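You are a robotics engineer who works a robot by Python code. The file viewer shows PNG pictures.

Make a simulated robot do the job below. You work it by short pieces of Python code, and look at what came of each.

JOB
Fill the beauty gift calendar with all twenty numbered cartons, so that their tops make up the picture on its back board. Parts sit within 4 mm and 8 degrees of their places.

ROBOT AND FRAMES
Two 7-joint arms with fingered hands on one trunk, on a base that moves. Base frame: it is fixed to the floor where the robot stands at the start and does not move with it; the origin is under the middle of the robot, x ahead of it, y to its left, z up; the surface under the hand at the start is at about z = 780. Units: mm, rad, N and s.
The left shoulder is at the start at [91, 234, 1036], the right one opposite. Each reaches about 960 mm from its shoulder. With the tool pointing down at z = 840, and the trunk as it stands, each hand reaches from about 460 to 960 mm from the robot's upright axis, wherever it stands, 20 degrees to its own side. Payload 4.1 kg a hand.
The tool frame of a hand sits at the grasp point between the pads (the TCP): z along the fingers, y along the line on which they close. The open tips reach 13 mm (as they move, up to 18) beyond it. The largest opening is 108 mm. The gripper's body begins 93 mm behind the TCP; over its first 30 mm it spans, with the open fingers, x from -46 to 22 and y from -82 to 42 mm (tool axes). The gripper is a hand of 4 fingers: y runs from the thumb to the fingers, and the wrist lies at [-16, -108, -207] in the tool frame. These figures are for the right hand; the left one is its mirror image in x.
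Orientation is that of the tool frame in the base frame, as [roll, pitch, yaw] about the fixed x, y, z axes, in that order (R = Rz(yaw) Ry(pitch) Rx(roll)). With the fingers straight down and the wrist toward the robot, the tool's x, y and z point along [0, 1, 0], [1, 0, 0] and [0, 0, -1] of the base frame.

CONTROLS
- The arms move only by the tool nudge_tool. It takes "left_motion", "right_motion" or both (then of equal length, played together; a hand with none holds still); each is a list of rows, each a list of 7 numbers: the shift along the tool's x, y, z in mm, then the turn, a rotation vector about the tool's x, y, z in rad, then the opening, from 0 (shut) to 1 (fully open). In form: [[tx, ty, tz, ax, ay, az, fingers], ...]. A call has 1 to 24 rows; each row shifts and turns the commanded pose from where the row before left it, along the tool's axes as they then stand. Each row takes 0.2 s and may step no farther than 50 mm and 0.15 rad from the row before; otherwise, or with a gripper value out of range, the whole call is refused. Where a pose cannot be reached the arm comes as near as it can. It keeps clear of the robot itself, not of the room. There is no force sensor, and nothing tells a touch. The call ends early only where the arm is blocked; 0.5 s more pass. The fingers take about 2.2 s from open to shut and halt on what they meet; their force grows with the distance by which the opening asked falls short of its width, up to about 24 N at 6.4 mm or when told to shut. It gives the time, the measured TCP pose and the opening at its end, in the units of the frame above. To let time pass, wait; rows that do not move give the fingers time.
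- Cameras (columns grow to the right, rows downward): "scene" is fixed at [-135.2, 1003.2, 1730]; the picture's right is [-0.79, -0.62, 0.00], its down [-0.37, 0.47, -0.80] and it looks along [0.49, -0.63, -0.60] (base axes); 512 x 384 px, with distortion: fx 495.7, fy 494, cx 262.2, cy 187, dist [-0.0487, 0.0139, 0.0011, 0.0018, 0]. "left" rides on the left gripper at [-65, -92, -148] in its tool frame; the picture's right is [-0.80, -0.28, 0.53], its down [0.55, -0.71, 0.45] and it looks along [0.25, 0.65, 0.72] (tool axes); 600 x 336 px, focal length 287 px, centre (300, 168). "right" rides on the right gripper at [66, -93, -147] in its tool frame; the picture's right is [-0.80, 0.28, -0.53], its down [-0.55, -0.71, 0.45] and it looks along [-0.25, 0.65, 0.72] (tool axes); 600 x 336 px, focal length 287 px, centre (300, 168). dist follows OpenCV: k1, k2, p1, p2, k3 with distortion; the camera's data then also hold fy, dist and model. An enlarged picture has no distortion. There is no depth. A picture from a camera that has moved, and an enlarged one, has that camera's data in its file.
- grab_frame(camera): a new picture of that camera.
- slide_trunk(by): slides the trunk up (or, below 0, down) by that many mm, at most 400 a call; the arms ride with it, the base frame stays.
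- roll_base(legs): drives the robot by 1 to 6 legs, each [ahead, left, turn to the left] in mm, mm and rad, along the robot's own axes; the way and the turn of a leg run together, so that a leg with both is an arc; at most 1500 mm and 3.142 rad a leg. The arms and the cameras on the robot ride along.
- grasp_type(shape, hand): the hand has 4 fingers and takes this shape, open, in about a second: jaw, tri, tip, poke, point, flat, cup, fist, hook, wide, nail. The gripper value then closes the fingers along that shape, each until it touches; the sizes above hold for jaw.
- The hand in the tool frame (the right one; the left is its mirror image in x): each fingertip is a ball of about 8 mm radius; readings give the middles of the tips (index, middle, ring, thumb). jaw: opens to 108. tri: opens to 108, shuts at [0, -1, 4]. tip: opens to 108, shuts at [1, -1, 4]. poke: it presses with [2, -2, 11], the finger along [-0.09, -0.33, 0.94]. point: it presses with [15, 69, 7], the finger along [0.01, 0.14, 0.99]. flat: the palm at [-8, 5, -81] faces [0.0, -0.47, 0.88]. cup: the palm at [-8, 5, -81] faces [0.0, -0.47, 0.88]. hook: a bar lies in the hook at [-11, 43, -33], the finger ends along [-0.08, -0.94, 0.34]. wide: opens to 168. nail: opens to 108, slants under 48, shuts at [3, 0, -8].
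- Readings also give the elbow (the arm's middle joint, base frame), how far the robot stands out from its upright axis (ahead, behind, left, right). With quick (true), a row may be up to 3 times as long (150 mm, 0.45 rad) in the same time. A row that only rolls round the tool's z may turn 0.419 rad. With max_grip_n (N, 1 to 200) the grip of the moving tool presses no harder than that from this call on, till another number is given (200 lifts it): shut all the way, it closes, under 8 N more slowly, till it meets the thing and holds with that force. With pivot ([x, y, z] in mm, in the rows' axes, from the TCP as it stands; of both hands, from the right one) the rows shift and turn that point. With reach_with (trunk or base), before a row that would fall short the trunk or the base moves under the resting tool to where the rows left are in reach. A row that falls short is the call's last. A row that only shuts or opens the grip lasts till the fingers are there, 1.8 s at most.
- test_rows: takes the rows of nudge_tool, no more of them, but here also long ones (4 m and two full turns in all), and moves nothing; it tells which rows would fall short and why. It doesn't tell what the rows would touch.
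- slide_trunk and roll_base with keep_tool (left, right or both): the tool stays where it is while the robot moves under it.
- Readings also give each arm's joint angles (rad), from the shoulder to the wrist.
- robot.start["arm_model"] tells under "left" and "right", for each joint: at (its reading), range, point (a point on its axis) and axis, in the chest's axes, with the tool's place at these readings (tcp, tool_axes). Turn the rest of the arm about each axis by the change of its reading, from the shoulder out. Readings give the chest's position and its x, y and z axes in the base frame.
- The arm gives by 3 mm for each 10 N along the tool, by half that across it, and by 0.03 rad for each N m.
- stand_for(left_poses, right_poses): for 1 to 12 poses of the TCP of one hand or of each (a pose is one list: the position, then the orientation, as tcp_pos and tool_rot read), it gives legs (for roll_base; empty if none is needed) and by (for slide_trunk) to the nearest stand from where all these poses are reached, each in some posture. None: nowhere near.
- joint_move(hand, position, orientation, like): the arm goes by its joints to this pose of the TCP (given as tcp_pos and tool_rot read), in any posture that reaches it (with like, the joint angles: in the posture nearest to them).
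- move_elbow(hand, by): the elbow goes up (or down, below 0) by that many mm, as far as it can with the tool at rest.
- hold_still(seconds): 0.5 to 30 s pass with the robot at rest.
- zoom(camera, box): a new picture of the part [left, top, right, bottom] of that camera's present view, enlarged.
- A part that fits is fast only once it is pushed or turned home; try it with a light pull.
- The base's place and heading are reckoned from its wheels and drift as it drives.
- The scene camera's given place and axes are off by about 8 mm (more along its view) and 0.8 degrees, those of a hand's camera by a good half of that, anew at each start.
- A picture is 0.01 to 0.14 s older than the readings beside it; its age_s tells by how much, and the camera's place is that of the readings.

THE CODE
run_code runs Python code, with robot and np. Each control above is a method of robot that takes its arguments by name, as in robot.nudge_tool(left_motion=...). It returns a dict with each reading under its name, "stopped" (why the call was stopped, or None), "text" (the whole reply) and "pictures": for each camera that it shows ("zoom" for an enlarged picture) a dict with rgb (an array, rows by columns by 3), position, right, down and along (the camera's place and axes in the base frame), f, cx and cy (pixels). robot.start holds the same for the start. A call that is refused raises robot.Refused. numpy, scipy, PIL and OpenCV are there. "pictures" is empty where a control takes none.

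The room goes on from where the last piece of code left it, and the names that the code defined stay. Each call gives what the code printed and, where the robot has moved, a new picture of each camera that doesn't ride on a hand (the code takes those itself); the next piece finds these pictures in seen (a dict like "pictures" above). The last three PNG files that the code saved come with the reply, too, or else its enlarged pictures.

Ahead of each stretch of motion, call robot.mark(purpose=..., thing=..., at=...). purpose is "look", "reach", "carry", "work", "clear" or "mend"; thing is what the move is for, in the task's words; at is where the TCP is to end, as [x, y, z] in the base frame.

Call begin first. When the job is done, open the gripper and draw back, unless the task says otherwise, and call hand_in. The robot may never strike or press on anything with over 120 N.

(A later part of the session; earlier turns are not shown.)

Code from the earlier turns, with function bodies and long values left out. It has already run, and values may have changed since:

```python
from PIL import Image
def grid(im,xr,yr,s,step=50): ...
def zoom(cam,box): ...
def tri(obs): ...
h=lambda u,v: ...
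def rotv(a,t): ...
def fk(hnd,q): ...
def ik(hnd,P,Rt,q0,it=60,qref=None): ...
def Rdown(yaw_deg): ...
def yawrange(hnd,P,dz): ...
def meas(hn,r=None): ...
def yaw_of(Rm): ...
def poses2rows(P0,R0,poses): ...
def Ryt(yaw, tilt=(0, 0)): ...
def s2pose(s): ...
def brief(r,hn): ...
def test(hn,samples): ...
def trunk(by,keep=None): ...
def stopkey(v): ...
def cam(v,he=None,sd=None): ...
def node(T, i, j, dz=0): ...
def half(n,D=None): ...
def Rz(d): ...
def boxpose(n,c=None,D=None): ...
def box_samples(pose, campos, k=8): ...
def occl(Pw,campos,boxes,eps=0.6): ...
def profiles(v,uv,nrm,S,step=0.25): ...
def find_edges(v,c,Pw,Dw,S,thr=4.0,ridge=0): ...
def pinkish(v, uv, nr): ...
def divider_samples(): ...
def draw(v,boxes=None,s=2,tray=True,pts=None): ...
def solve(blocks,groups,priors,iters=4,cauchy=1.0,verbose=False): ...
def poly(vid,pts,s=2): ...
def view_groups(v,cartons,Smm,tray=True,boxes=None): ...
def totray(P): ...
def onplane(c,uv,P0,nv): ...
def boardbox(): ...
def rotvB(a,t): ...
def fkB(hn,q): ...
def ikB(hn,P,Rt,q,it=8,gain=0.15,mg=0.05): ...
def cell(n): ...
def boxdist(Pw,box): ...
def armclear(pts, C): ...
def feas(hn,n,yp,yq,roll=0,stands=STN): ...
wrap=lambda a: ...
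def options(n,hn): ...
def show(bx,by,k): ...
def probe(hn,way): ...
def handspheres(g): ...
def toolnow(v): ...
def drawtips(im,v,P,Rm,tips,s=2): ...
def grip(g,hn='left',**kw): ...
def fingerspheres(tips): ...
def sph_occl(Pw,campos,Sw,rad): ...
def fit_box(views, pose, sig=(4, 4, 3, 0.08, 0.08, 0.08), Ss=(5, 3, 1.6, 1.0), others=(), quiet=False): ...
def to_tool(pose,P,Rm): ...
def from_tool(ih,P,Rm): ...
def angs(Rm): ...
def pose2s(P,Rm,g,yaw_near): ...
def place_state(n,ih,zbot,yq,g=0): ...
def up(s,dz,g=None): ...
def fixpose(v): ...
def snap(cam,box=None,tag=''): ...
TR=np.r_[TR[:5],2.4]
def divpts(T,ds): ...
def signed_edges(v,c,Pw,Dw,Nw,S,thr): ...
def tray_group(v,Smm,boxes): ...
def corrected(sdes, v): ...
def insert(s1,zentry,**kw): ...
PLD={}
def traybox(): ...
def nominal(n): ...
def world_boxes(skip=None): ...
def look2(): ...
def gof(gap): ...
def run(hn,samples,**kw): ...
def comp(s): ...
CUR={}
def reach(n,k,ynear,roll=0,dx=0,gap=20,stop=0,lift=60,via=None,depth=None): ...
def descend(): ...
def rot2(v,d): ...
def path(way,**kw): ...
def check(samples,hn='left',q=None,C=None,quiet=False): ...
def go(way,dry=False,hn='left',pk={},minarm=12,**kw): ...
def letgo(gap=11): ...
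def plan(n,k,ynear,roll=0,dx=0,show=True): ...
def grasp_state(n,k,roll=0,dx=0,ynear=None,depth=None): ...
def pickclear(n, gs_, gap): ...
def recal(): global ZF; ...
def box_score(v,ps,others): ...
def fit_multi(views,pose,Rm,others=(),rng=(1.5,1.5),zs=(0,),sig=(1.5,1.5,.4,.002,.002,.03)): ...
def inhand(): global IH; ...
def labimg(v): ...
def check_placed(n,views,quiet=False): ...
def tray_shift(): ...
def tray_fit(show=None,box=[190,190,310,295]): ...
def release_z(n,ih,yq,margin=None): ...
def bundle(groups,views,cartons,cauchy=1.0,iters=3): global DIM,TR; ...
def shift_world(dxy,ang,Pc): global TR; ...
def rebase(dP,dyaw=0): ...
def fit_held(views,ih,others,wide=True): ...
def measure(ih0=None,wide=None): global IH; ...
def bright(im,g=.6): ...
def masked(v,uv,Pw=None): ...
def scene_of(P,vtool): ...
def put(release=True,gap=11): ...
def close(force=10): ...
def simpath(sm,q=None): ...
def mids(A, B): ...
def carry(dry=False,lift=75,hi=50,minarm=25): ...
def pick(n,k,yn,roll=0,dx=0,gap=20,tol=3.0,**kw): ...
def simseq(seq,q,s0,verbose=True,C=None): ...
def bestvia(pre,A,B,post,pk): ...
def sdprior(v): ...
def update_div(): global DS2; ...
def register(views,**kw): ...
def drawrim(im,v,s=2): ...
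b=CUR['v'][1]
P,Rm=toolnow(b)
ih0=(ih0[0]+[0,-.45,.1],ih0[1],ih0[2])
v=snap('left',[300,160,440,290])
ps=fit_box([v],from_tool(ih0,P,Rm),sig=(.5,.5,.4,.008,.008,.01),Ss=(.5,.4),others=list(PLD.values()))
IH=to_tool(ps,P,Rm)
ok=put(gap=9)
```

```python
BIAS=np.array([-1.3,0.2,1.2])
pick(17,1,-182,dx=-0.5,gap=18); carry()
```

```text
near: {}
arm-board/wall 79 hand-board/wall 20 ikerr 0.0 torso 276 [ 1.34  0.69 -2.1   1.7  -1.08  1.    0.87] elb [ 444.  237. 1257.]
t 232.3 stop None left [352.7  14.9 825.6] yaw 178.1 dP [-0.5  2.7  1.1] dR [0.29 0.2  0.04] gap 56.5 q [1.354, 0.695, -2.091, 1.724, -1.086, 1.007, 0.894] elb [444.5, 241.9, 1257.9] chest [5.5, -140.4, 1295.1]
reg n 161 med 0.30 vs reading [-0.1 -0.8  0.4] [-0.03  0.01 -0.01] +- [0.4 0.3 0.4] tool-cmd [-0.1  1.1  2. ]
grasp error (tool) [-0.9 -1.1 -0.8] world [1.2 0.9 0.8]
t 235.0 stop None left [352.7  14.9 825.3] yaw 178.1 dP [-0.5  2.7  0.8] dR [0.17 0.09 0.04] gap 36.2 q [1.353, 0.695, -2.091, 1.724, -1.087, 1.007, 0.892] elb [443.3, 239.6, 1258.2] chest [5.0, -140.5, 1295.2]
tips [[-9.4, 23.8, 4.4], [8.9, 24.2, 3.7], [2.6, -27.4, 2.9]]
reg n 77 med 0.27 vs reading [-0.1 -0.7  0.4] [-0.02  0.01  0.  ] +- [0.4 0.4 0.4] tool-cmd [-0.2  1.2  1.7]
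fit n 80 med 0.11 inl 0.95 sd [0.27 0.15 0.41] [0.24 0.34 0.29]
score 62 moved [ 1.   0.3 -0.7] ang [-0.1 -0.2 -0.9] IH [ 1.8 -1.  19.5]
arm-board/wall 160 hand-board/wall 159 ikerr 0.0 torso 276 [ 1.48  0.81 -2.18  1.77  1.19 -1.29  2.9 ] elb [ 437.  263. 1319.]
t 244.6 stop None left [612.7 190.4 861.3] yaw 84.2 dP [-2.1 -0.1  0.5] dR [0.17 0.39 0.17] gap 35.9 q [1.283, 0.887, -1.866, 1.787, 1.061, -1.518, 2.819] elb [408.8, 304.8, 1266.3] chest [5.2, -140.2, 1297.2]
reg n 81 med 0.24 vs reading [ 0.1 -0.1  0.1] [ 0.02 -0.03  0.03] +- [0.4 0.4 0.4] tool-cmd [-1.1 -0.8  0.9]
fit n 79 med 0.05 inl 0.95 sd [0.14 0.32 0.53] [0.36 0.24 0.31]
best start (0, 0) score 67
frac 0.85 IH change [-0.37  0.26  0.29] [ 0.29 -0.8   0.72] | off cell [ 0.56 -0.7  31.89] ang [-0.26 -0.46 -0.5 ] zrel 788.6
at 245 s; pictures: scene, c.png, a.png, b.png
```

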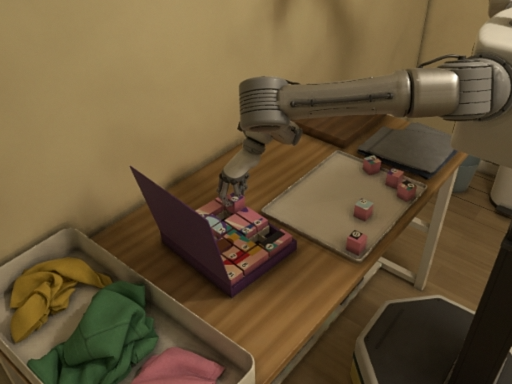

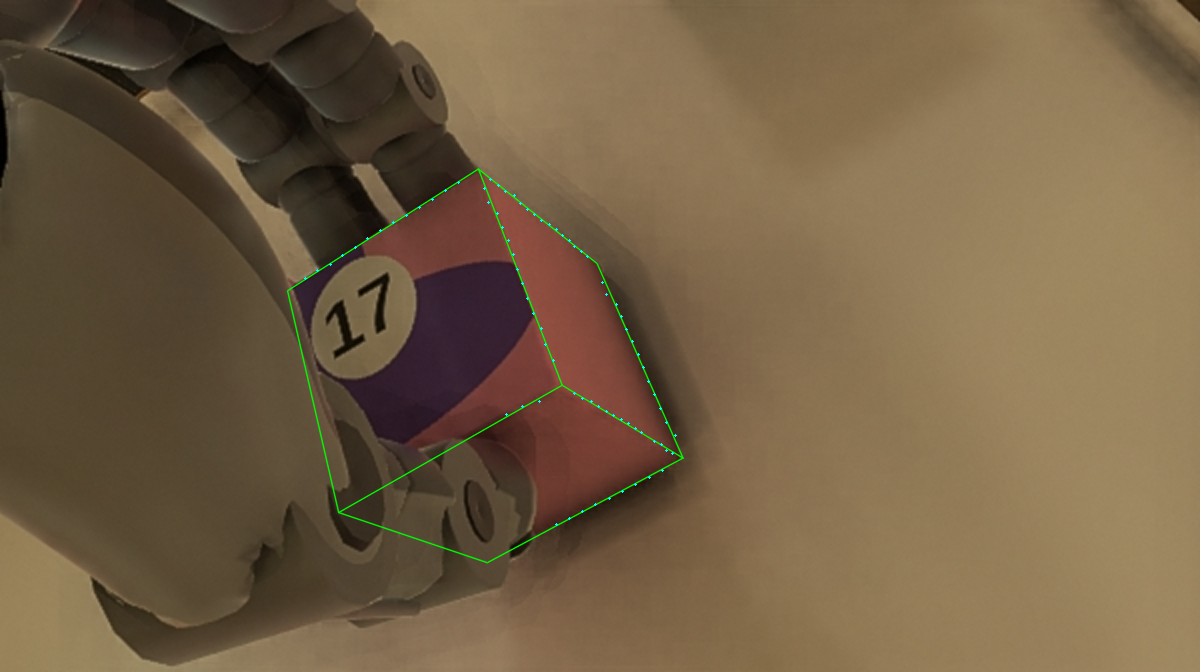

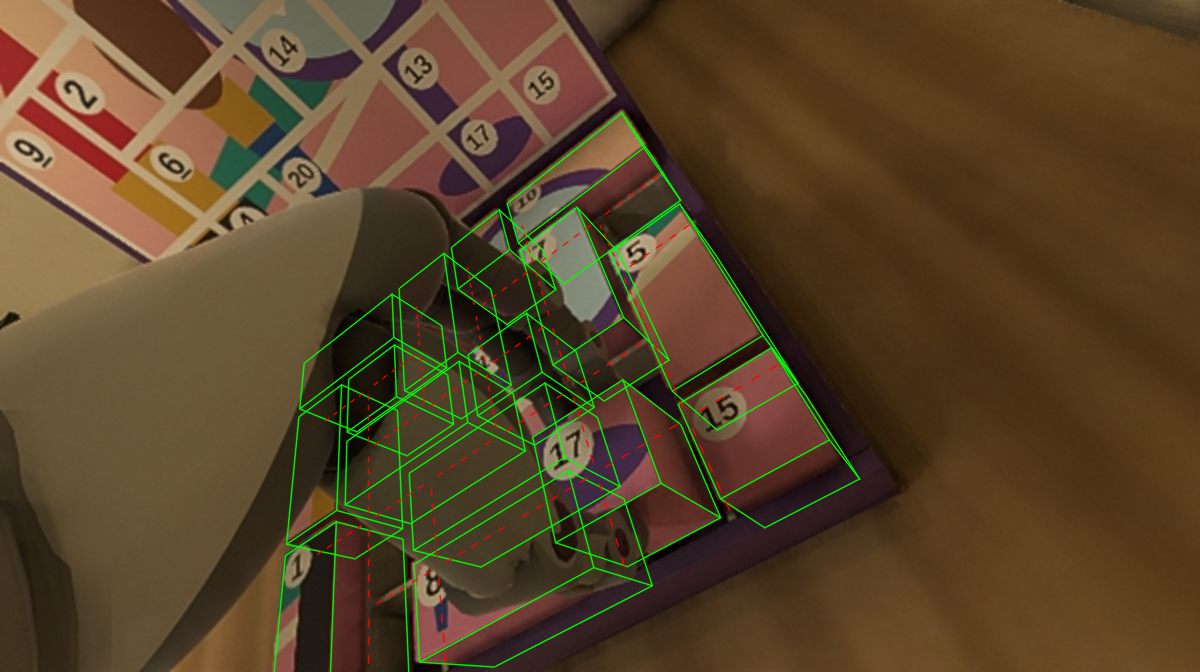

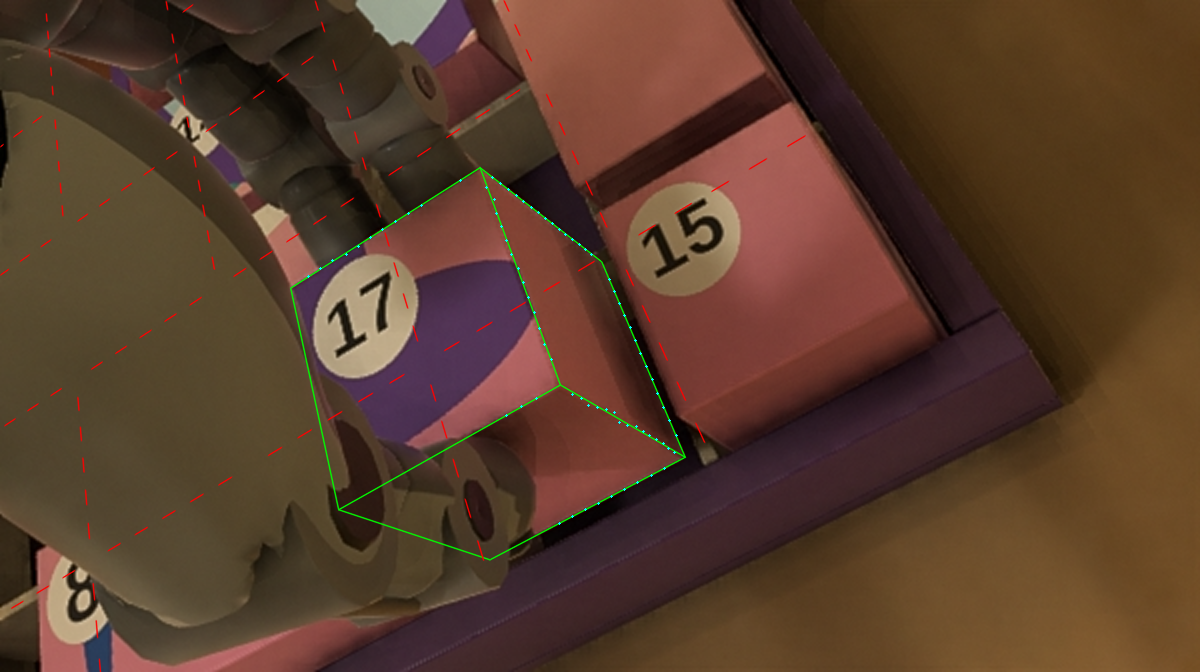

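```python
ok=put()
if ok: plan(4,-2,-106); plan(11,1,-90); plan(13,1,-88)
```

```text
arm-board/wall 190 hand-board/wall 152 ikerr 0.0 torso 371 [ 1.23  0.83 -1.88  1.69  1.04 -1.47  2.81] elb [ 414.  292. 1244.]
t 246.2 stop None left [614.  191.7 830.2] yaw 84.7 dP [-0.4  0.5  0.7] dR [0.23 0.25 0.24] gap 35.9 q [1.234, 0.84, -1.871, 1.71, 1.037, -1.494, 2.817] elb [410.7, 296.8, 1244.3] chest [5.3, -140.2, 1297.2]
reg n 46 med 0.34 vs reading [-0.1  0.1  0.3] [0.01 0.   0.  ] +- [0.5 0.4 0.4] tool-cmd [-0.  -0.2  1. ]
fit n 38 med 0.07 inl 0.92 sd [0.31 0.65 0.81] [0.52 0.51 0.38]
in cell: score 33 IH change [ 0.06  0.06 -0.09] off [0.99 0.83 0.82]
t 247.8 stop None left [613.5 191.7 830.4] yaw 84.7 dP [-0.9  0.5  0.9] dR [0.22 0.08 0.19] gap 50.0 q [1.232, 0.841, -1.871, 1.712, 1.037, -1.494, 2.819] elb [410.7, 296.8, 1244.3] chest [5.2, -140.3, 1297.2]
reg n 28 med 0.39 vs reading [-0.2  0.2  0.5] [0.01 0.01 0.  ] +- [0.6 0.6 0.5] tool-cmd [-0.5 -0.2  1.5]
carton 17 score 33 off cell [0.1  1.22 0.25] ang [ 0.02 -0.01 -1.16]
4 pick -106 place -187 | arm-board/wall 154 hand-board/wall 108 ikerr 0.0 torso 142 [ 1.42  0.93 -2.37  1.3  -0.87  1.2   0.08] elb [ 408.  313. 1311.]
    every row is in reach
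11 pick -90 place 83 | arm-board/wall 142 hand-board/wall 153 ikerr 0.0 torso 170 [ 1.02  1.06 -1.79  2.15  0.8  -1.67  2.99] elb [ 342.  373. 1224.]
    every row is in reach
13 pick -89 place 83 | arm-board/wall 185 hand-board/wall 108 ikerr 0.0 torso 165 [ 1.24  0.92 -1.93  1.7   1.01 -1.39  2.74] elb [ 400.  317. 1261.]
    every row is in reach
at 248 s; pictures: scene, a.png, b.png
```

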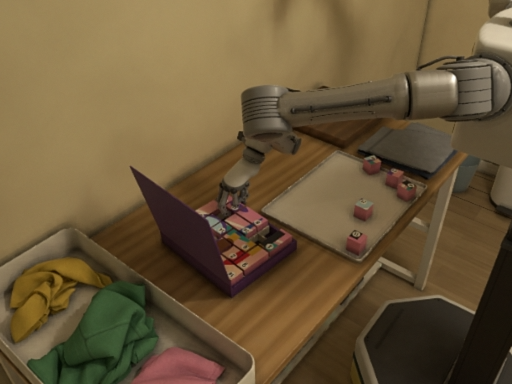

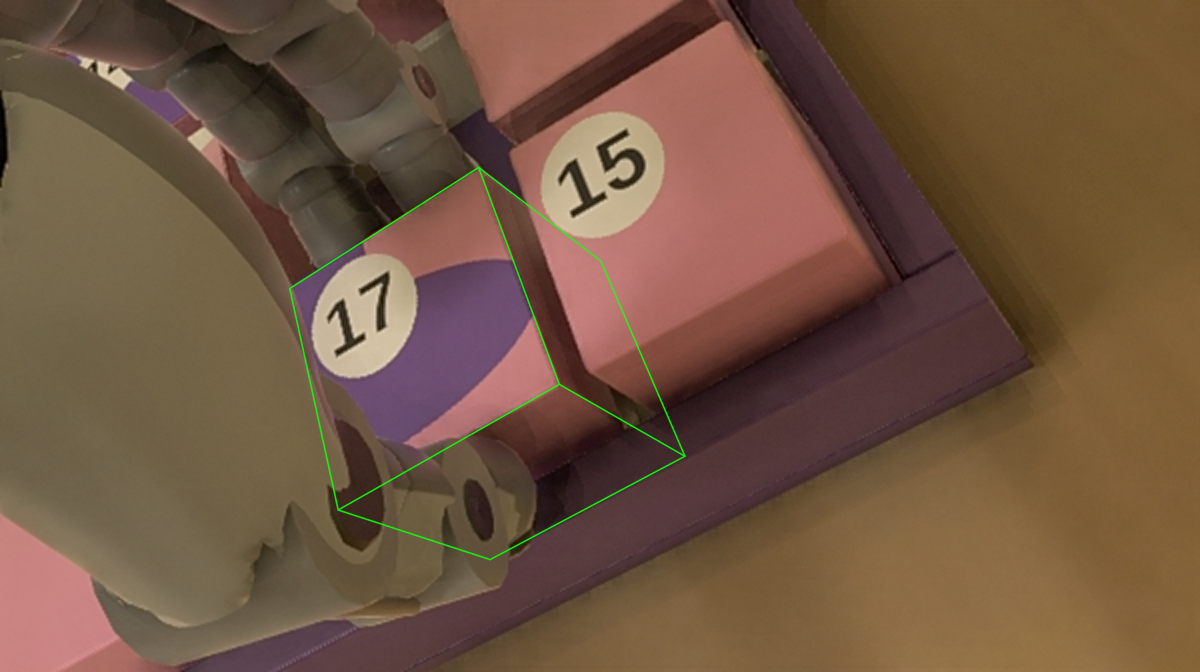

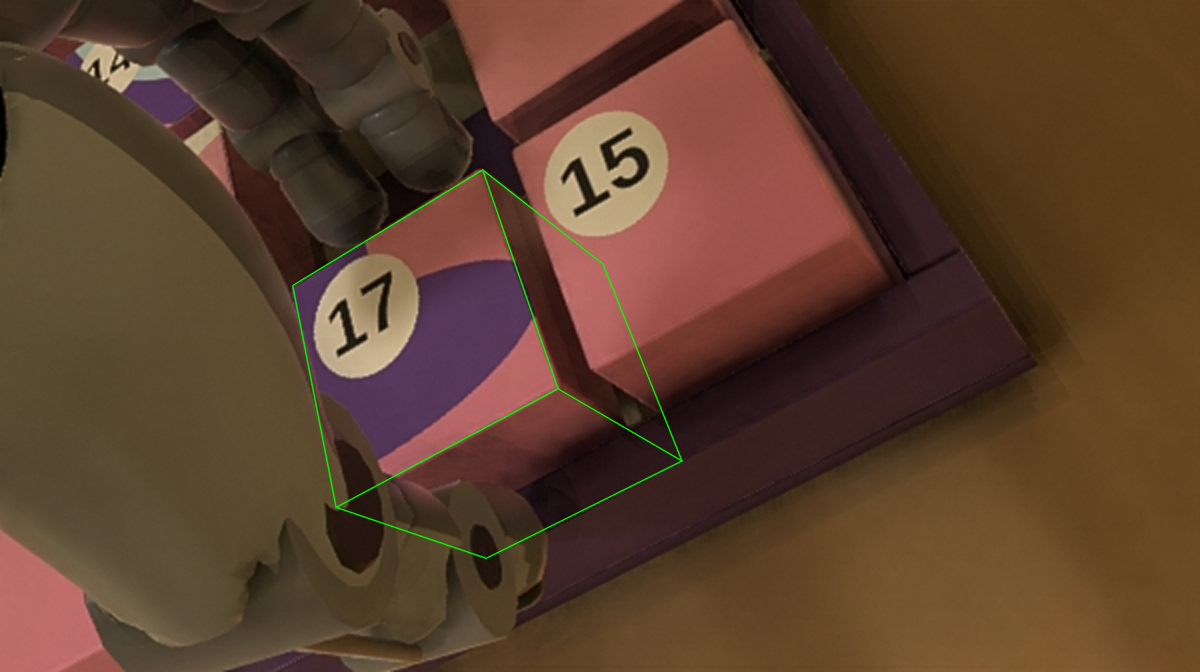

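```python
BIAS=np.array([-0.8,0.3,1.2])
pick(4,-2,-106,dx=-0.5,gap=18); carry()
```

```text
near: {}
arm-board/wall 191 hand-board/wall 151 ikerr 0.0 torso 142 [ 1.46  0.29 -2.36  2.06 -0.33 -0.42  1.56] elb [ 471.   86. 1248.]
t 255.4 stop None left [ 257.  -207.2  825.8] yaw -105.4 dP [-2.3  1.9  1.3] dR [ 0.32 -0.03  0.31] gap 56.7 q [1.424, 0.305, -2.337, 2.089, -0.237, -0.454, 1.436] elb [466.4, 98.3, 1239.8] chest [5.4, -141.4, 1300.9]
reg n 120 med 0.19 vs reading [-0.1  0.2 -0.5] [ 0.    0.01 -0.01] +- [0.4 0.4 0.4] tool-cmd [-1.5  1.4  0.5]
grasp error (tool) [-1.  -0.9  0.7] world [-0.7  1.1 -0.7]
t 257.1 stop None left [ 257.  -207.1  826.2] yaw -105.4 dP [-2.3  2.   1.7] dR [ 0.32 -0.03  0.25] gap 35.3 q [1.424, 0.307, -2.337, 2.089, -0.237, -0.456, 1.436] elb [466.3, 101.1, 1240.9] chest [5.4, -141.4, 1300.8]
tips [[-10.3, 23.9, 4.5], [9.4, 24.5, 3.3], [2.3, -27.5, 2.6]]
reg n 41 med 0.31 vs reading [-0.   0.1 -0.5] [0.01 0.02 0.01] +- [0.5 0.5 0.5] tool-cmd [-1.4  1.4  0.9]
fit n 79 med 0.05 inl 1.00 sd [0.1  0.28 0.4 ] [0.33 0.22 0.26]
score 69 moved [ 0.5  0.9 -0.1] ang [ 0.2 -0.2 -0.3] IH [ 2.2 -1.1 18.2]
arm-board/wall 166 hand-board/wall 111 ikerr 0.0 torso 142 [ 1.51  0.92 -2.48  1.34 -0.78  1.16  0.05] elb [ 413.  303. 1341.]
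t 262.2 stop None left [478.6 255.4 860.5] yaw 173.8 dP [-1.6  1.2  1. ] dR [0.01 0.18 0.15] gap 33.8 q [1.361, 1.035, -2.14, 1.347, -1.038, 1.321, 0.19] elb [379.6, 344.4, 1311.5] chest [6.3, -138.7, 1299.7]
reg n 28 med 0.28 vs reading [-0.3 -0.   0.4] [-0.02  0.01 -0.01] +- [0.5 0.4 0.5] tool-cmd [-1.4  0.9  1.4]
fit n 77 med 0.07 inl 0.96 sd [0.33 0.14 0.53] [0.25 0.37 0.29]
best start (0, 0) score 65
frac 0.85 IH change [ 0.36 -0.14  0.56] [0.65 0.48 0.42] | off cell [-0.51  0.17 32.15] ang [-0.51 -0.47 -0.2 ] zrel 805.0
at 262 s; pictures: scene, c.png, a.png, b.png
```

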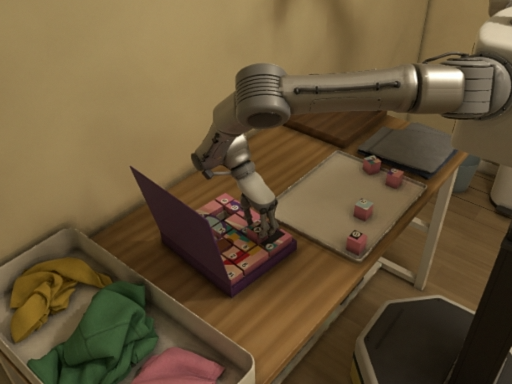

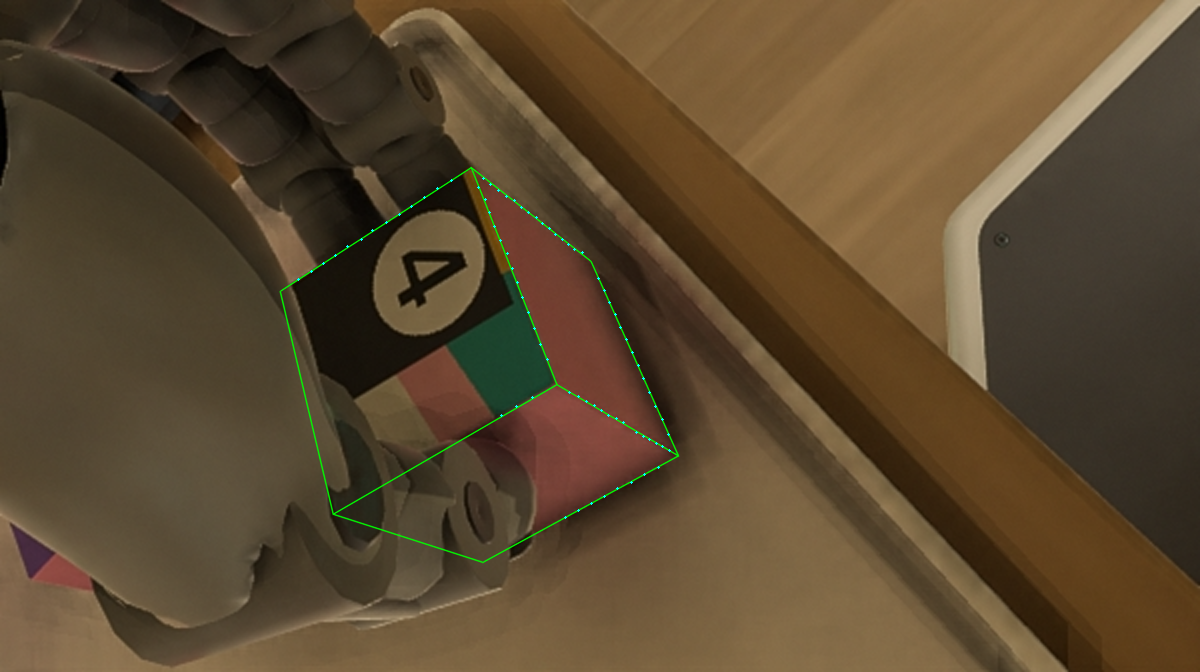

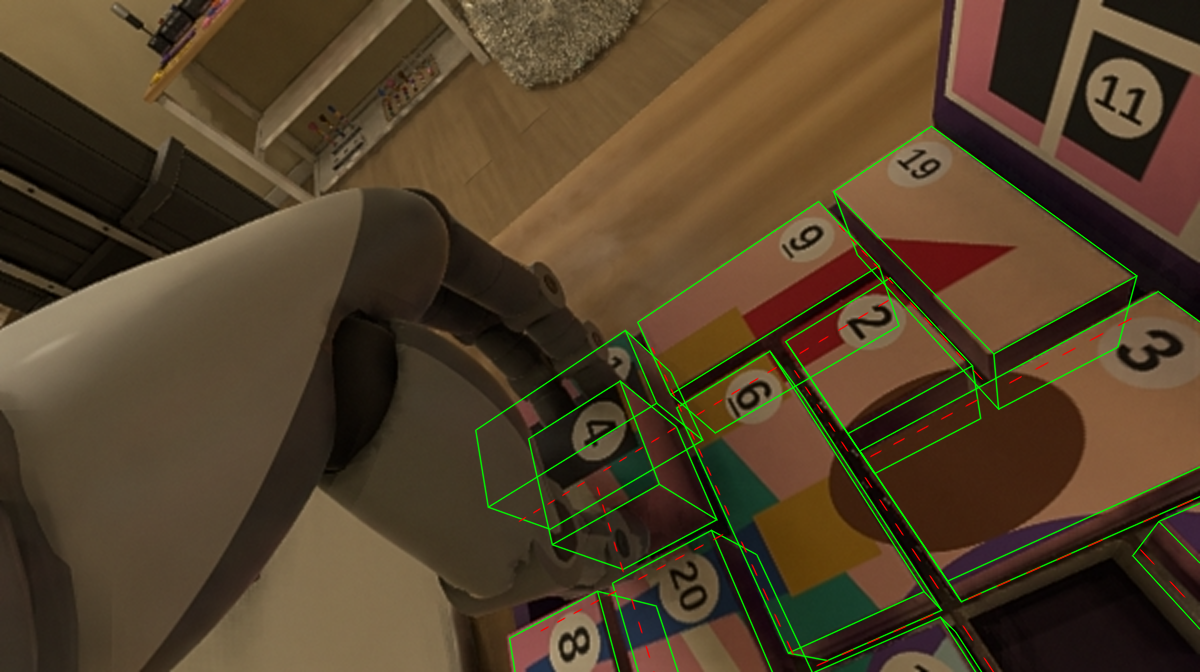

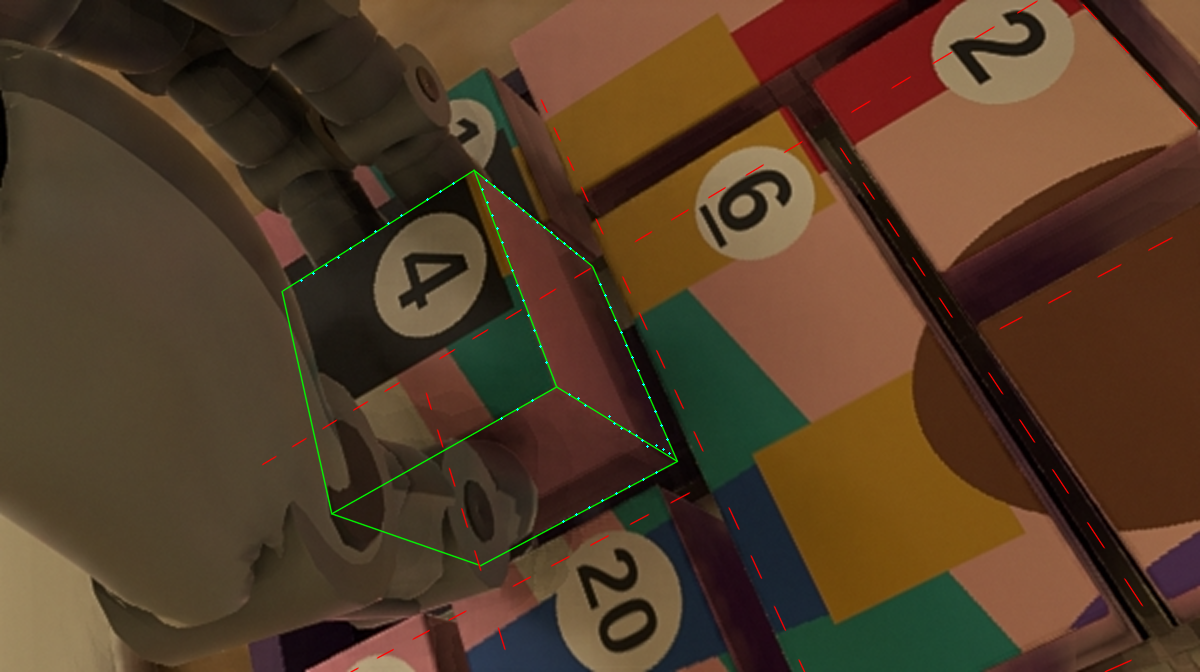

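```python
ok=put(gap=9)
if ok: plan(11,0,-180); plan(12,0,-181)
```

```text
arm-board/wall 145 hand-board/wall 109 ikerr 0.0 torso 436 [ 1.32  0.99 -2.14  1.29 -1.03  1.32  0.18] elb [ 392.  336. 1294.]
t 263.5 stop None left [478.8 255.  846.2] yaw 173.9 dP [-2.   1.2  1.8] dR [-0.01 -0.06  0.01] gap 33.8 q [1.333, 1.005, -2.138, 1.309, -1.037, 1.316, 0.183] elb [387.2, 342.2, 1297.8] chest [6.4, -138.8, 1299.8]
nothing to register; tool-cmd [-1.   0.3  1.4]
fit n 50 med 0.11 inl 0.94 sd [0.54 0.23 0.71] [0.36 0.48 0.33]
in cell: score 43 IH change [-0.06  0.05  0.19] off [ 0.4  -0.56 16.9 ]
t 264.9 stop None left [478.7 255.1 846.4] yaw 173.9 dP [-2.1  1.3  2. ] dR [-0.01 -0.06  0.01] gap 48.7 q [1.333, 1.005, -2.138, 1.309, -1.037, 1.316, 0.183] elb [385.2, 340.1, 1297.7] chest [6.2, -138.8, 1299.7]
nothing to register; tool-cmd [-1.2  0.4  1.6]
carton 4 score 37 off cell [-0.22 -0.06  0.05] ang [ 0.   -0.02 -1.81]
11 pick -180 place -7 | arm-board/wall 143 hand-board/wall 122 ikerr 0.0 torso 198 [ 1.03  1.36 -2.1   2.06 -0.29 -0.69  2.09] elb [ 265.  439. 1289.]
    every row is in reach
12 pick -181 place -7 | arm-board/wall 45 hand-board/wall 38 ikerr 0.0 torso 242 [ 0.96  1.37 -1.89  1.59 -0.2  -0.19  2.  ] elb [ 256.  443. 1283.]
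    every row is in reach
at 265 s; pictures: scene, a.png, b.png
```

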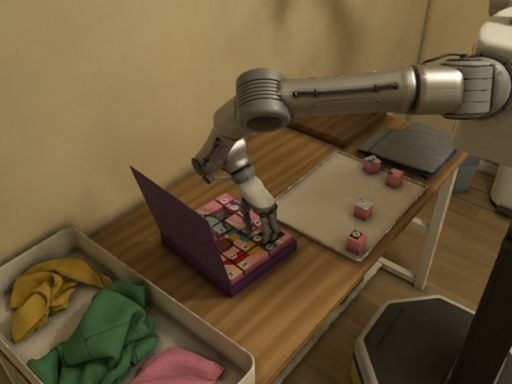

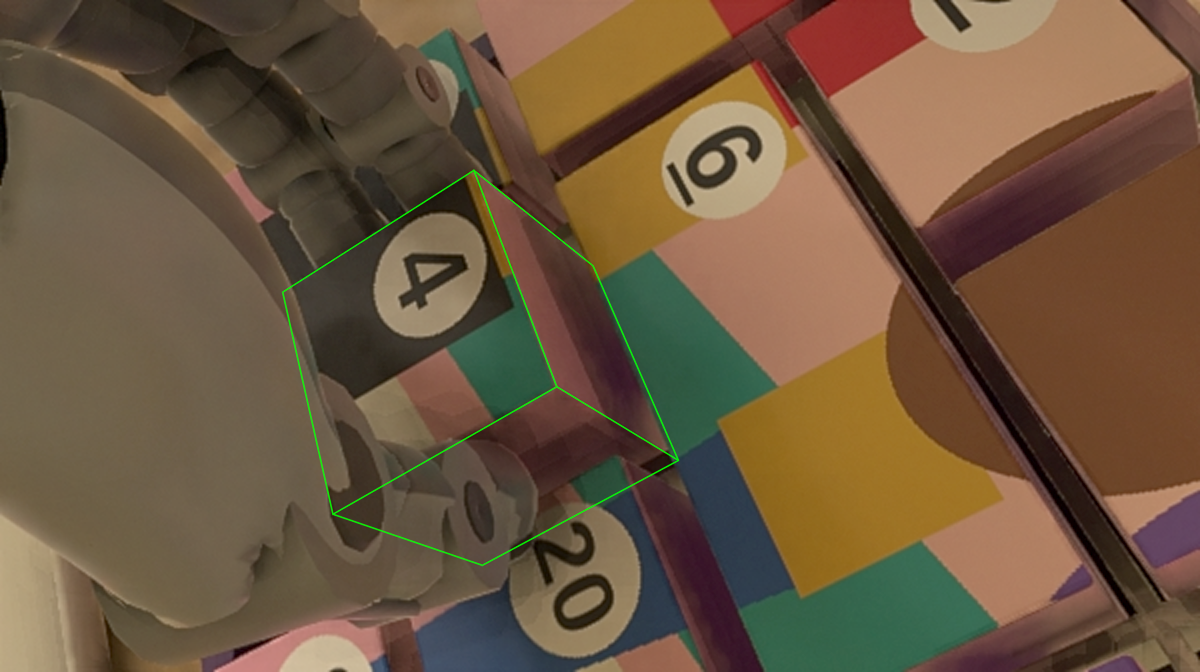

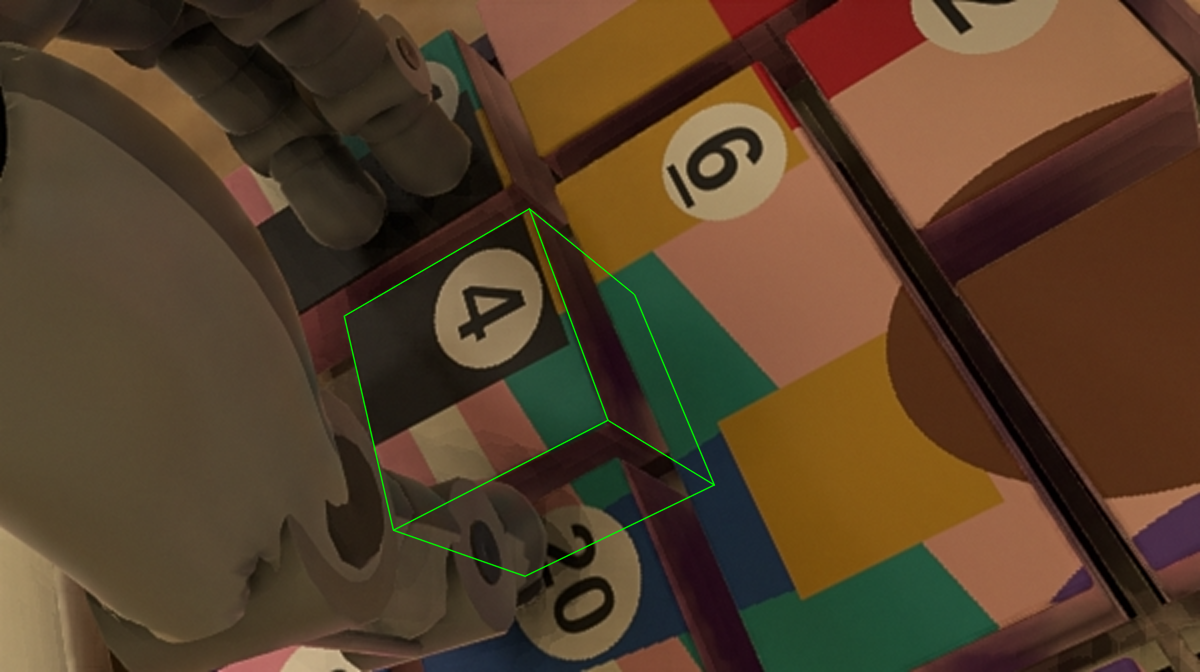

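```python
pick(11,0,-180,dx=-0.5,gap=18); carry()
def verify():
    b=CUR['v'][1]; ps=from_tool(IH,*toolnow(b))
    Image.fromarray(drawrim(bright(draw(b,[ps],pts=b['used']),.7),b)).save('b.png')
    sz=scene_of(ps[0],b); Image.fromarray(drawrim(bright(draw(sz,[ps],tray=False),.8),sz)).save('c.png')
verify()
```

```text
near: {}
arm-board/wall 148 hand-board/wall 111 ikerr 0.0 torso 199 [ 1.29  0.87 -2.2   1.95 -1.29  0.87  0.98] elb [ 410.  306. 1266.]
t 267.8 stop None left [265.5  89.7 827.2] yaw 179.6 dP [-2.9 -0.2  2.7] dR [ 0.17 -0.09 -0.19] gap 56.9 q [1.29, 0.869, -2.196, 1.955, -1.304, 0.864, 0.998] elb [409.4, 302.7, 1268.8] chest [5.2, -140.3, 1304.2]
reg n 87 med 0.43 vs reading [ 0.5 -0.1 -0.9] [-0.01  0.    0.01] +- [0.4 0.4 0.5] tool-cmd [-2.1 -0.9  1.7]
grasp error (tool) [ 1.2  1.3 -0.6] world [-1.3 -1.2  0.5]
t 269.1 stop None left [265.7  89.8 827.7] yaw 179.6 dP [-2.7 -0.1  3.2] dR [ 0.17 -0.21 -0.13] gap 34.0 q [1.292, 0.871, -2.196, 1.957, -1.306, 0.864, 1.0] elb [410.2, 306.4, 1268.4] chest [5.2, -140.2, 1304.2]
tips [[-10.1, 23.6, 5.4], [9.1, 23.9, 4.6], [1.8, -28.5, 3.2]]
nothing to register; tool-cmd [-2.2 -0.8  3.4]
fit n 83 med 0.09 inl 0.95 sd [0.25 0.14 0.41] [0.22 0.32 0.26]
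score 66 moved [-0.9  0.5 -0.2] ang [   0.    -0.2 -359.7] IH [-0.5 -1.5 20.8]
arm-board/wall 149 hand-board/wall 178 ikerr 0.0 torso 200 [ 1.06  1.4  -2.09  2.11 -0.25 -0.67  2.05] elb [ 255.  442. 1309.]
t 276.5 stop None left [474.6 207.9 863. ] yaw -7.4 dP [-2.4  1.3  1. ] dR [ 0.18  0.07 -0.07] gap 32.5 q [1.091, 1.405, -2.126, 2.128, -0.26, -0.689, 2.056] elb [252.8, 445.3, 1312.3] chest [4.6, -138.1, 1302.6]
nothing to register; tool-cmd [-2.1 -0.   0.4]
fit n 73 med 0.07 inl 0.92 sd [0.47 0.16 0.6 ] [0.25 0.5  0.31]
best start (0, 0) score 62
frac 0.86 IH change [-0.11 -0.54 -0.48] [ 0.08 -0.53  1.06] | off cell [-1.86 -0.52 32.17] ang [-0.34  0.29 -1.12] zrel 803.5
at 276 s; pictures: scene, a.png, b.png, c.png
```

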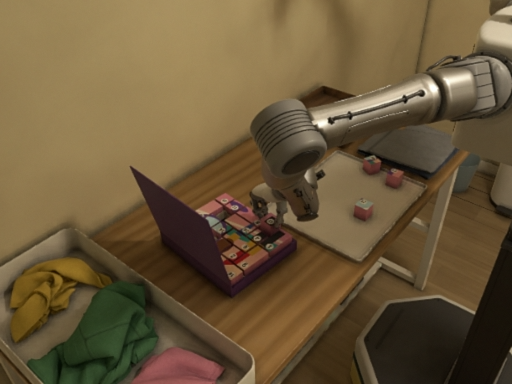

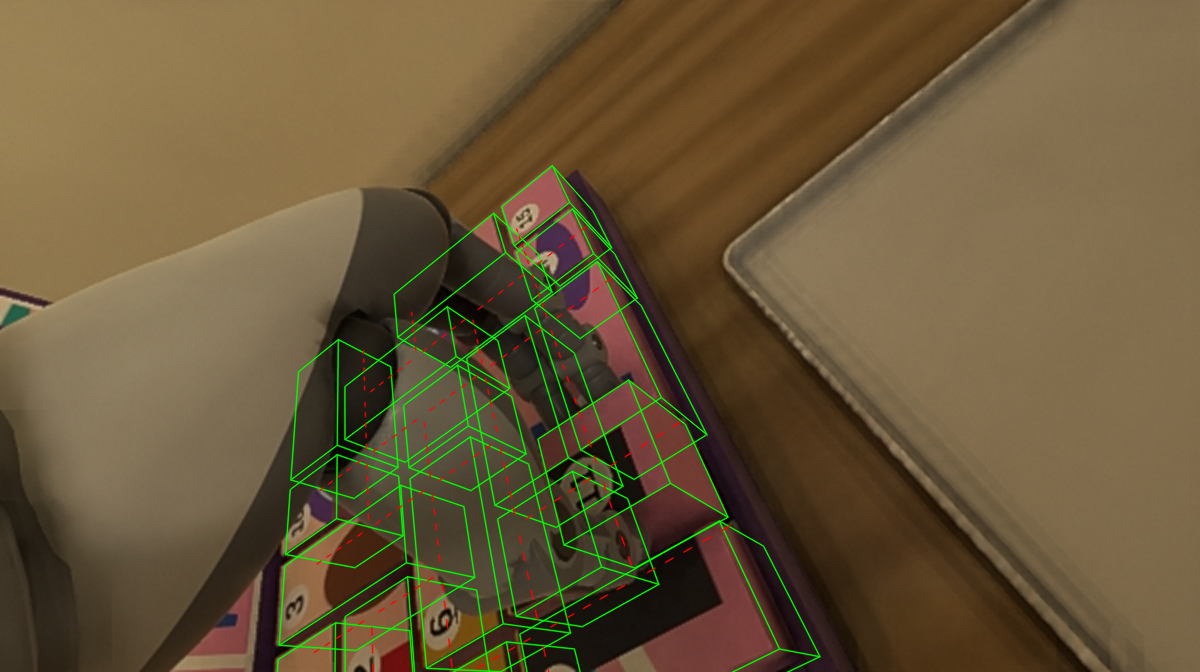

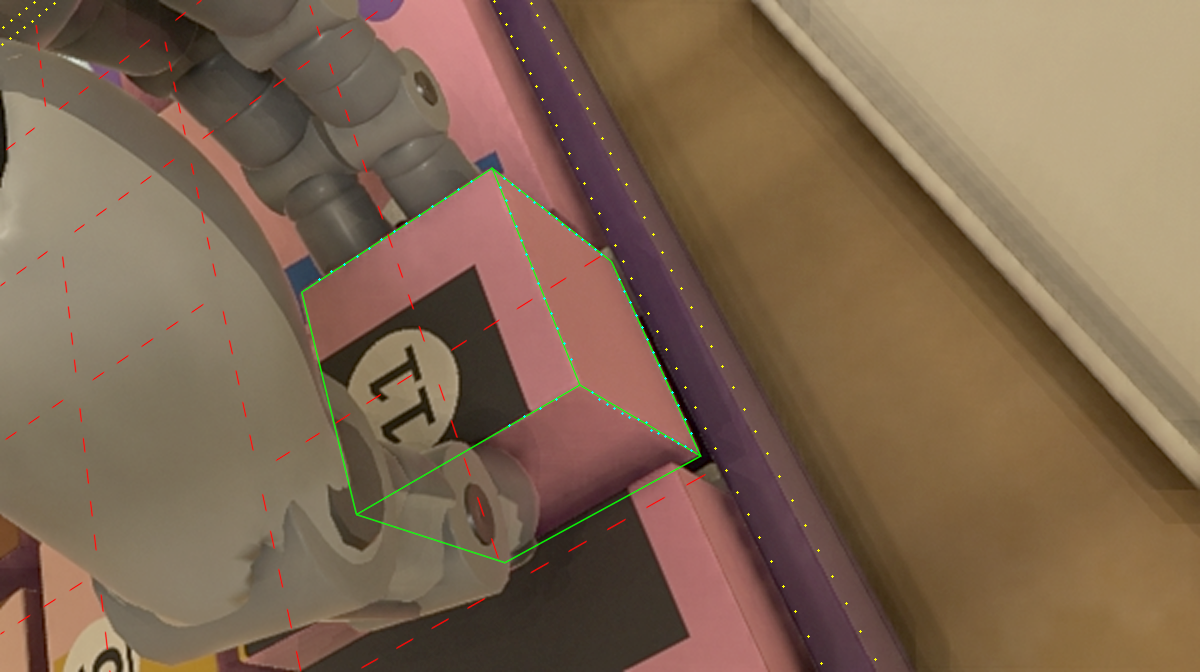

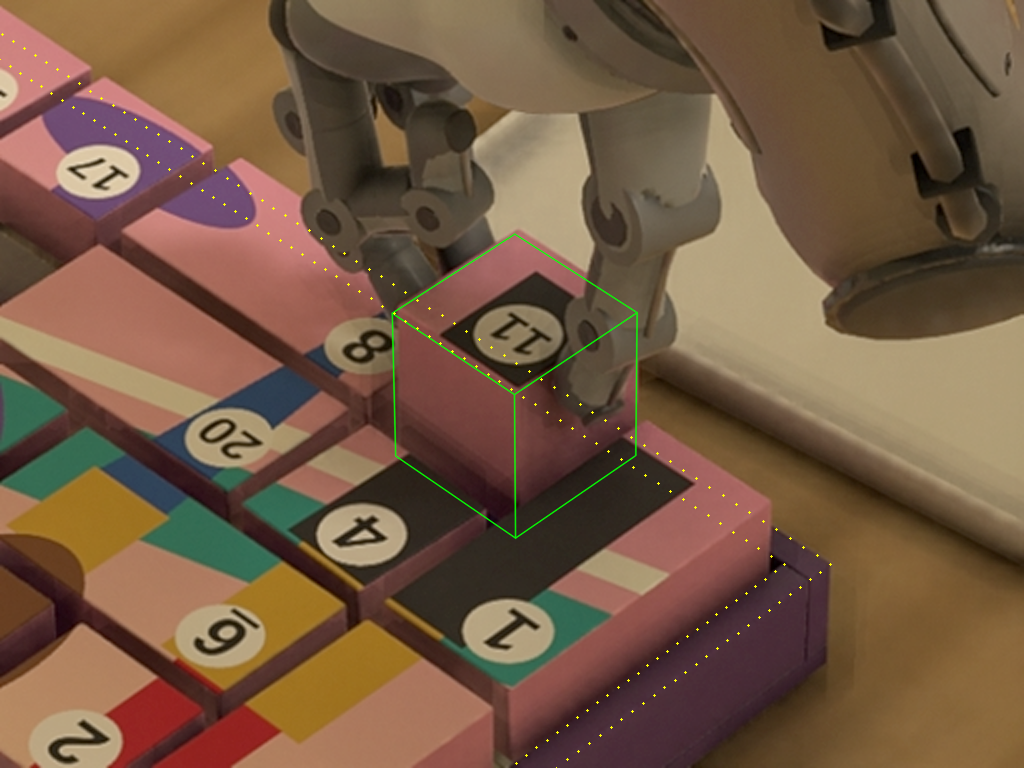

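```python
ok=put(gap=9)
if ok: plan(12,1,-91); plan(13,1,-88); plan(18,1,-118)
```

```text
arm-board/wall 145 hand-board/wall 173 ikerr 0.0 torso 291 [ 1.05  1.36 -2.11  2.07 -0.27 -0.7   2.09] elb [ 265.  439. 1296.]
t 277.9 stop None left [476.2 206.2 848.6] yaw -6.1 dP [-2.6 -0.6  3.2] dR [ 0.08 -0.01  0.07] gap 32.3 q [1.051, 1.372, -2.105, 2.093, -0.274, -0.716, 2.084] elb [259.0, 438.7, 1300.2] chest [4.7, -138.1, 1302.6]
nothing to register; tool-cmd [-1.6 -1.2  2.9]
fit n 55 med 0.08 inl 0.98 sd [0.53 0.23 0.69] [0.35 0.47 0.31]
in cell: score 48 IH change [ 0.05 -0.03 -0.09] off [ 0.66 -1.08 18.1 ]
t 279.6 stop None left [476.1 206.3 848.8] yaw -6.1 dP [-2.7 -0.5  3.4] dR [ 0.08 -0.01  0.07] gap 48.4 q [1.051, 1.372, -2.105, 2.093, -0.274, -0.716, 2.084] elb [259.0, 438.7, 1300.2] chest [4.6, -138.1, 1302.6]
nothing to register; tool-cmd [-1.7 -1.1  3. ]
carton 11 score 37 off cell [1.72 1.9  0.49] ang [-0.   -0.03 -0.31]
12 pick -91 place 83 | arm-board/wall 128 hand-board/wall 18 ikerr 0.0 torso 183 [ 1.11  1.11 -1.86  1.74  0.88 -1.33  2.65] elb [ 343.  382. 1264.]
    every row is in reach
13 pick -89 place 83 | arm-board/wall 152 hand-board/wall 108 ikerr 0.0 torso 167 [ 1.09  0.92 -1.7   1.67  0.91 -1.51  2.66] elb [ 379.  333. 1224.]
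    every row is in reach
18 pick -118 place 83 | arm-board/wall 135 hand-board/wall 18 ikerr 0.0 torso 250 [ 1.19  0.92 -1.88  1.39  1.04 -1.25  2.48] elb [ 394.  323. 1251.]
    every row is in reach
at 280 s; pictures: scene, a.png, b.png
```

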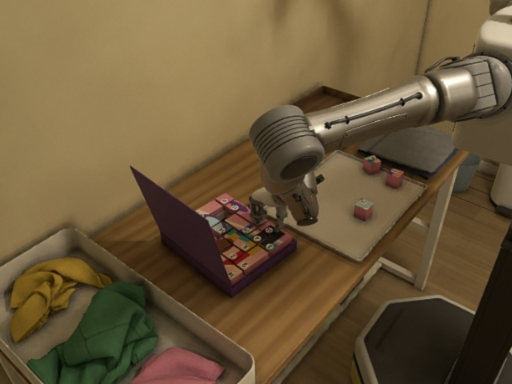

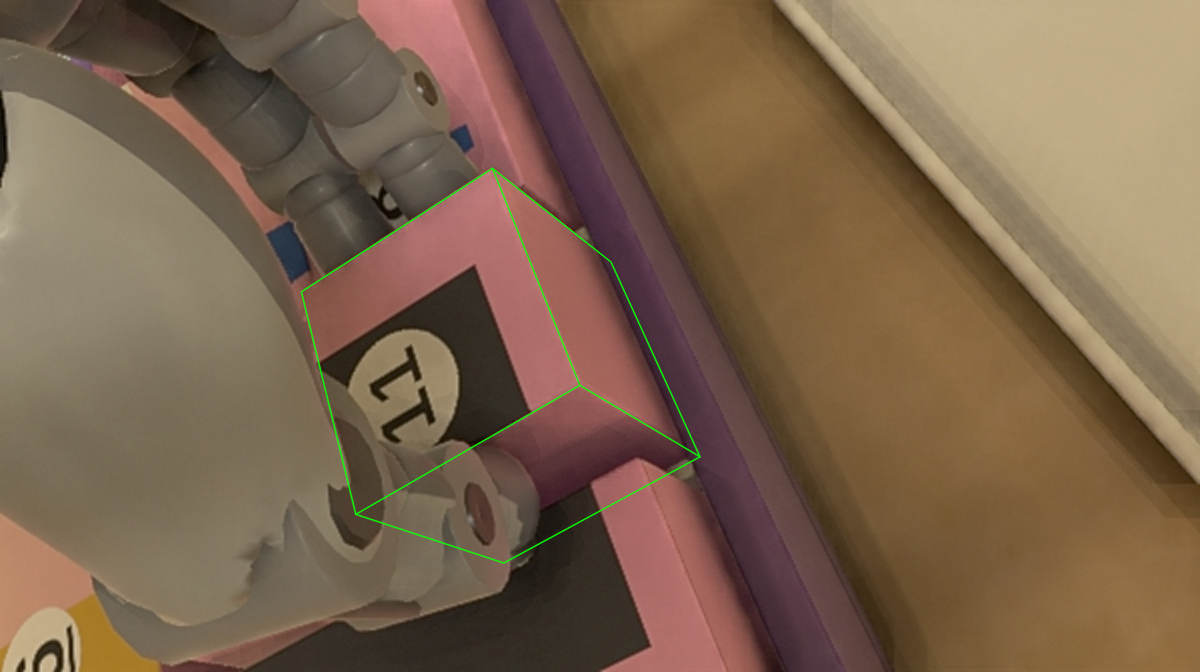

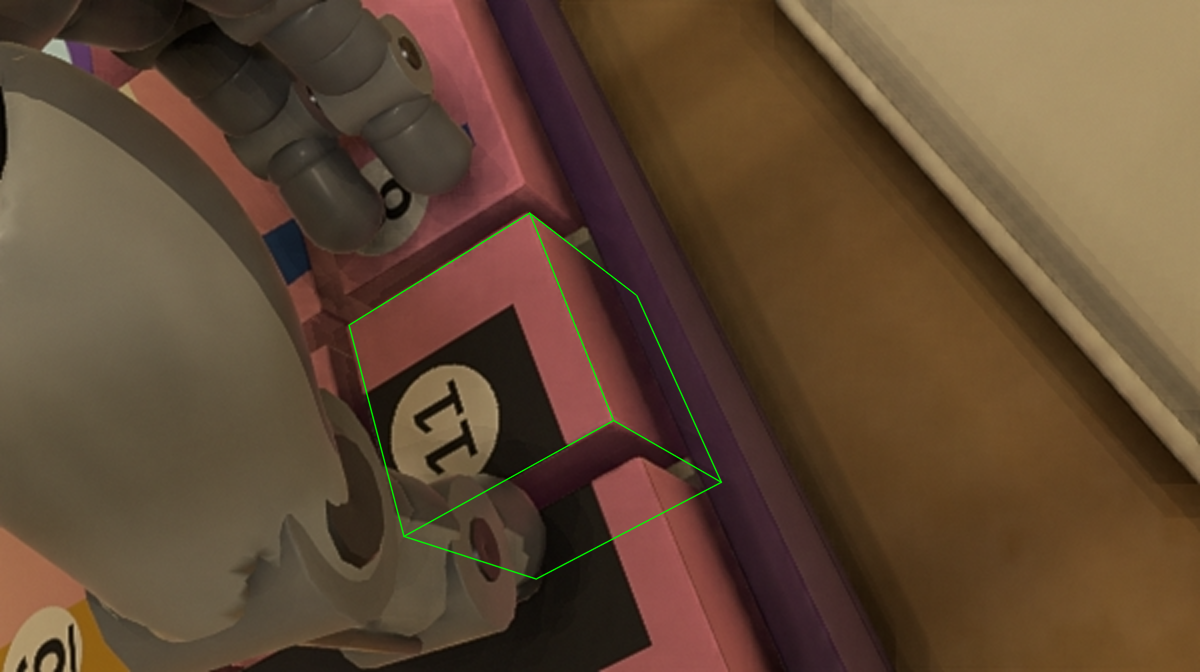

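```python
pick(12,1,-91,dx=-0.5,gap=18); carry(); verify()
```

```text
near: {}
arm-board/wall 148 hand-board/wall 175 ikerr 0.0 torso 183 [ 1.25  0.85 -2.33  2.14 -0.43 -0.31  1.36] elb [ 406.  306. 1250.]
t 284.0 stop None left [320.1 -49.1 825.9] yaw -91.1 dP [-1.2 -1.   1.4] dR [ 0.15  0.23 -0.08] gap 56.0 q [1.26, 0.852, -2.335, 2.161, -0.419, -0.326, 1.342] elb [405.5, 306.1, 1251.6] chest [5.4, -139.9, 1301.7]
reg n 146 med 0.25 vs reading [ 0.1  0.3 -0.4] [0.01 0.01 0.  ] +- [0.4 0.4 0.4] tool-cmd [-0.6 -0.7  0.8]
grasp error (tool) [0.2 1.  0.4] world [ 0.2 -1.  -0.4]
t 285.3 stop None left [320.1 -49.2 825.9] yaw -91.1 dP [-1.2 -1.1  1.4] dR [ 0.21  0.23 -0.08] gap 37.7 q [1.26, 0.852, -2.335, 2.161, -0.419, -0.328, 1.342] elb [405.5, 306.1, 1251.6] chest [5.4, -140.0, 1301.7]
tips [[-8.6, 23.7, 3.3], [10.2, 24.4, 3.5], [3.4, -30.7, 3.1]]
reg n 66 med 0.27 vs reading [-0.   0.1 -0.3] [ 0.01 -0.   -0.  ] +- [0.5 0.6 0.5] tool-cmd [-0.7 -1.   0.8]
fit n 83 med 0.12 inl 1.00 sd [0.14 0.24 0.4 ] [0.27 0.23 0.28]
score 72 moved [-0.4  0.7 -0.1] ang [ 0.  -0.1 -1.5] IH [ 0.6 -2.9 18.1]
arm-board/wall 139 hand-board/wall 21 ikerr 0.0 torso 182 [ 1.17  1.15 -1.88  1.78  0.92 -1.34  2.66] elb [ 342.  384. 1284.]
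t 292.2 stop None left [582.5 334.6 859.3] yaw 84.6 dP [-1.8 -0.5 -0.1] dR [ 0.18  0.09 -0.03] gap 34.5 q [1.175, 1.148, -1.89, 1.792, 0.913, -1.337, 2.674] elb [335.0, 384.5, 1290.1] chest [6.1, -138.2, 1309.0]
reg n 73 med 0.23 vs reading [-0.5  0.8  0.2] [0.01 0.   0.01] +- [0.2 0.2 0.5] tool-cmd [-1.4 -0.1  0.5]
fit n 81 med 0.06 inl 0.96 sd [0.14 0.31 0.52] [0.35 0.23 0.27]
best start (0, 0) score 73
frac 0.89 IH change [-0.29  1.6   0.25] [0.14 0.58 0.17] | off cell [-0.33  1.13 31.53] ang [ 0.04  0.61 -0.14] zrel 805.4
at 292 s; pictures: scene, a.png, b.png, c.png
```

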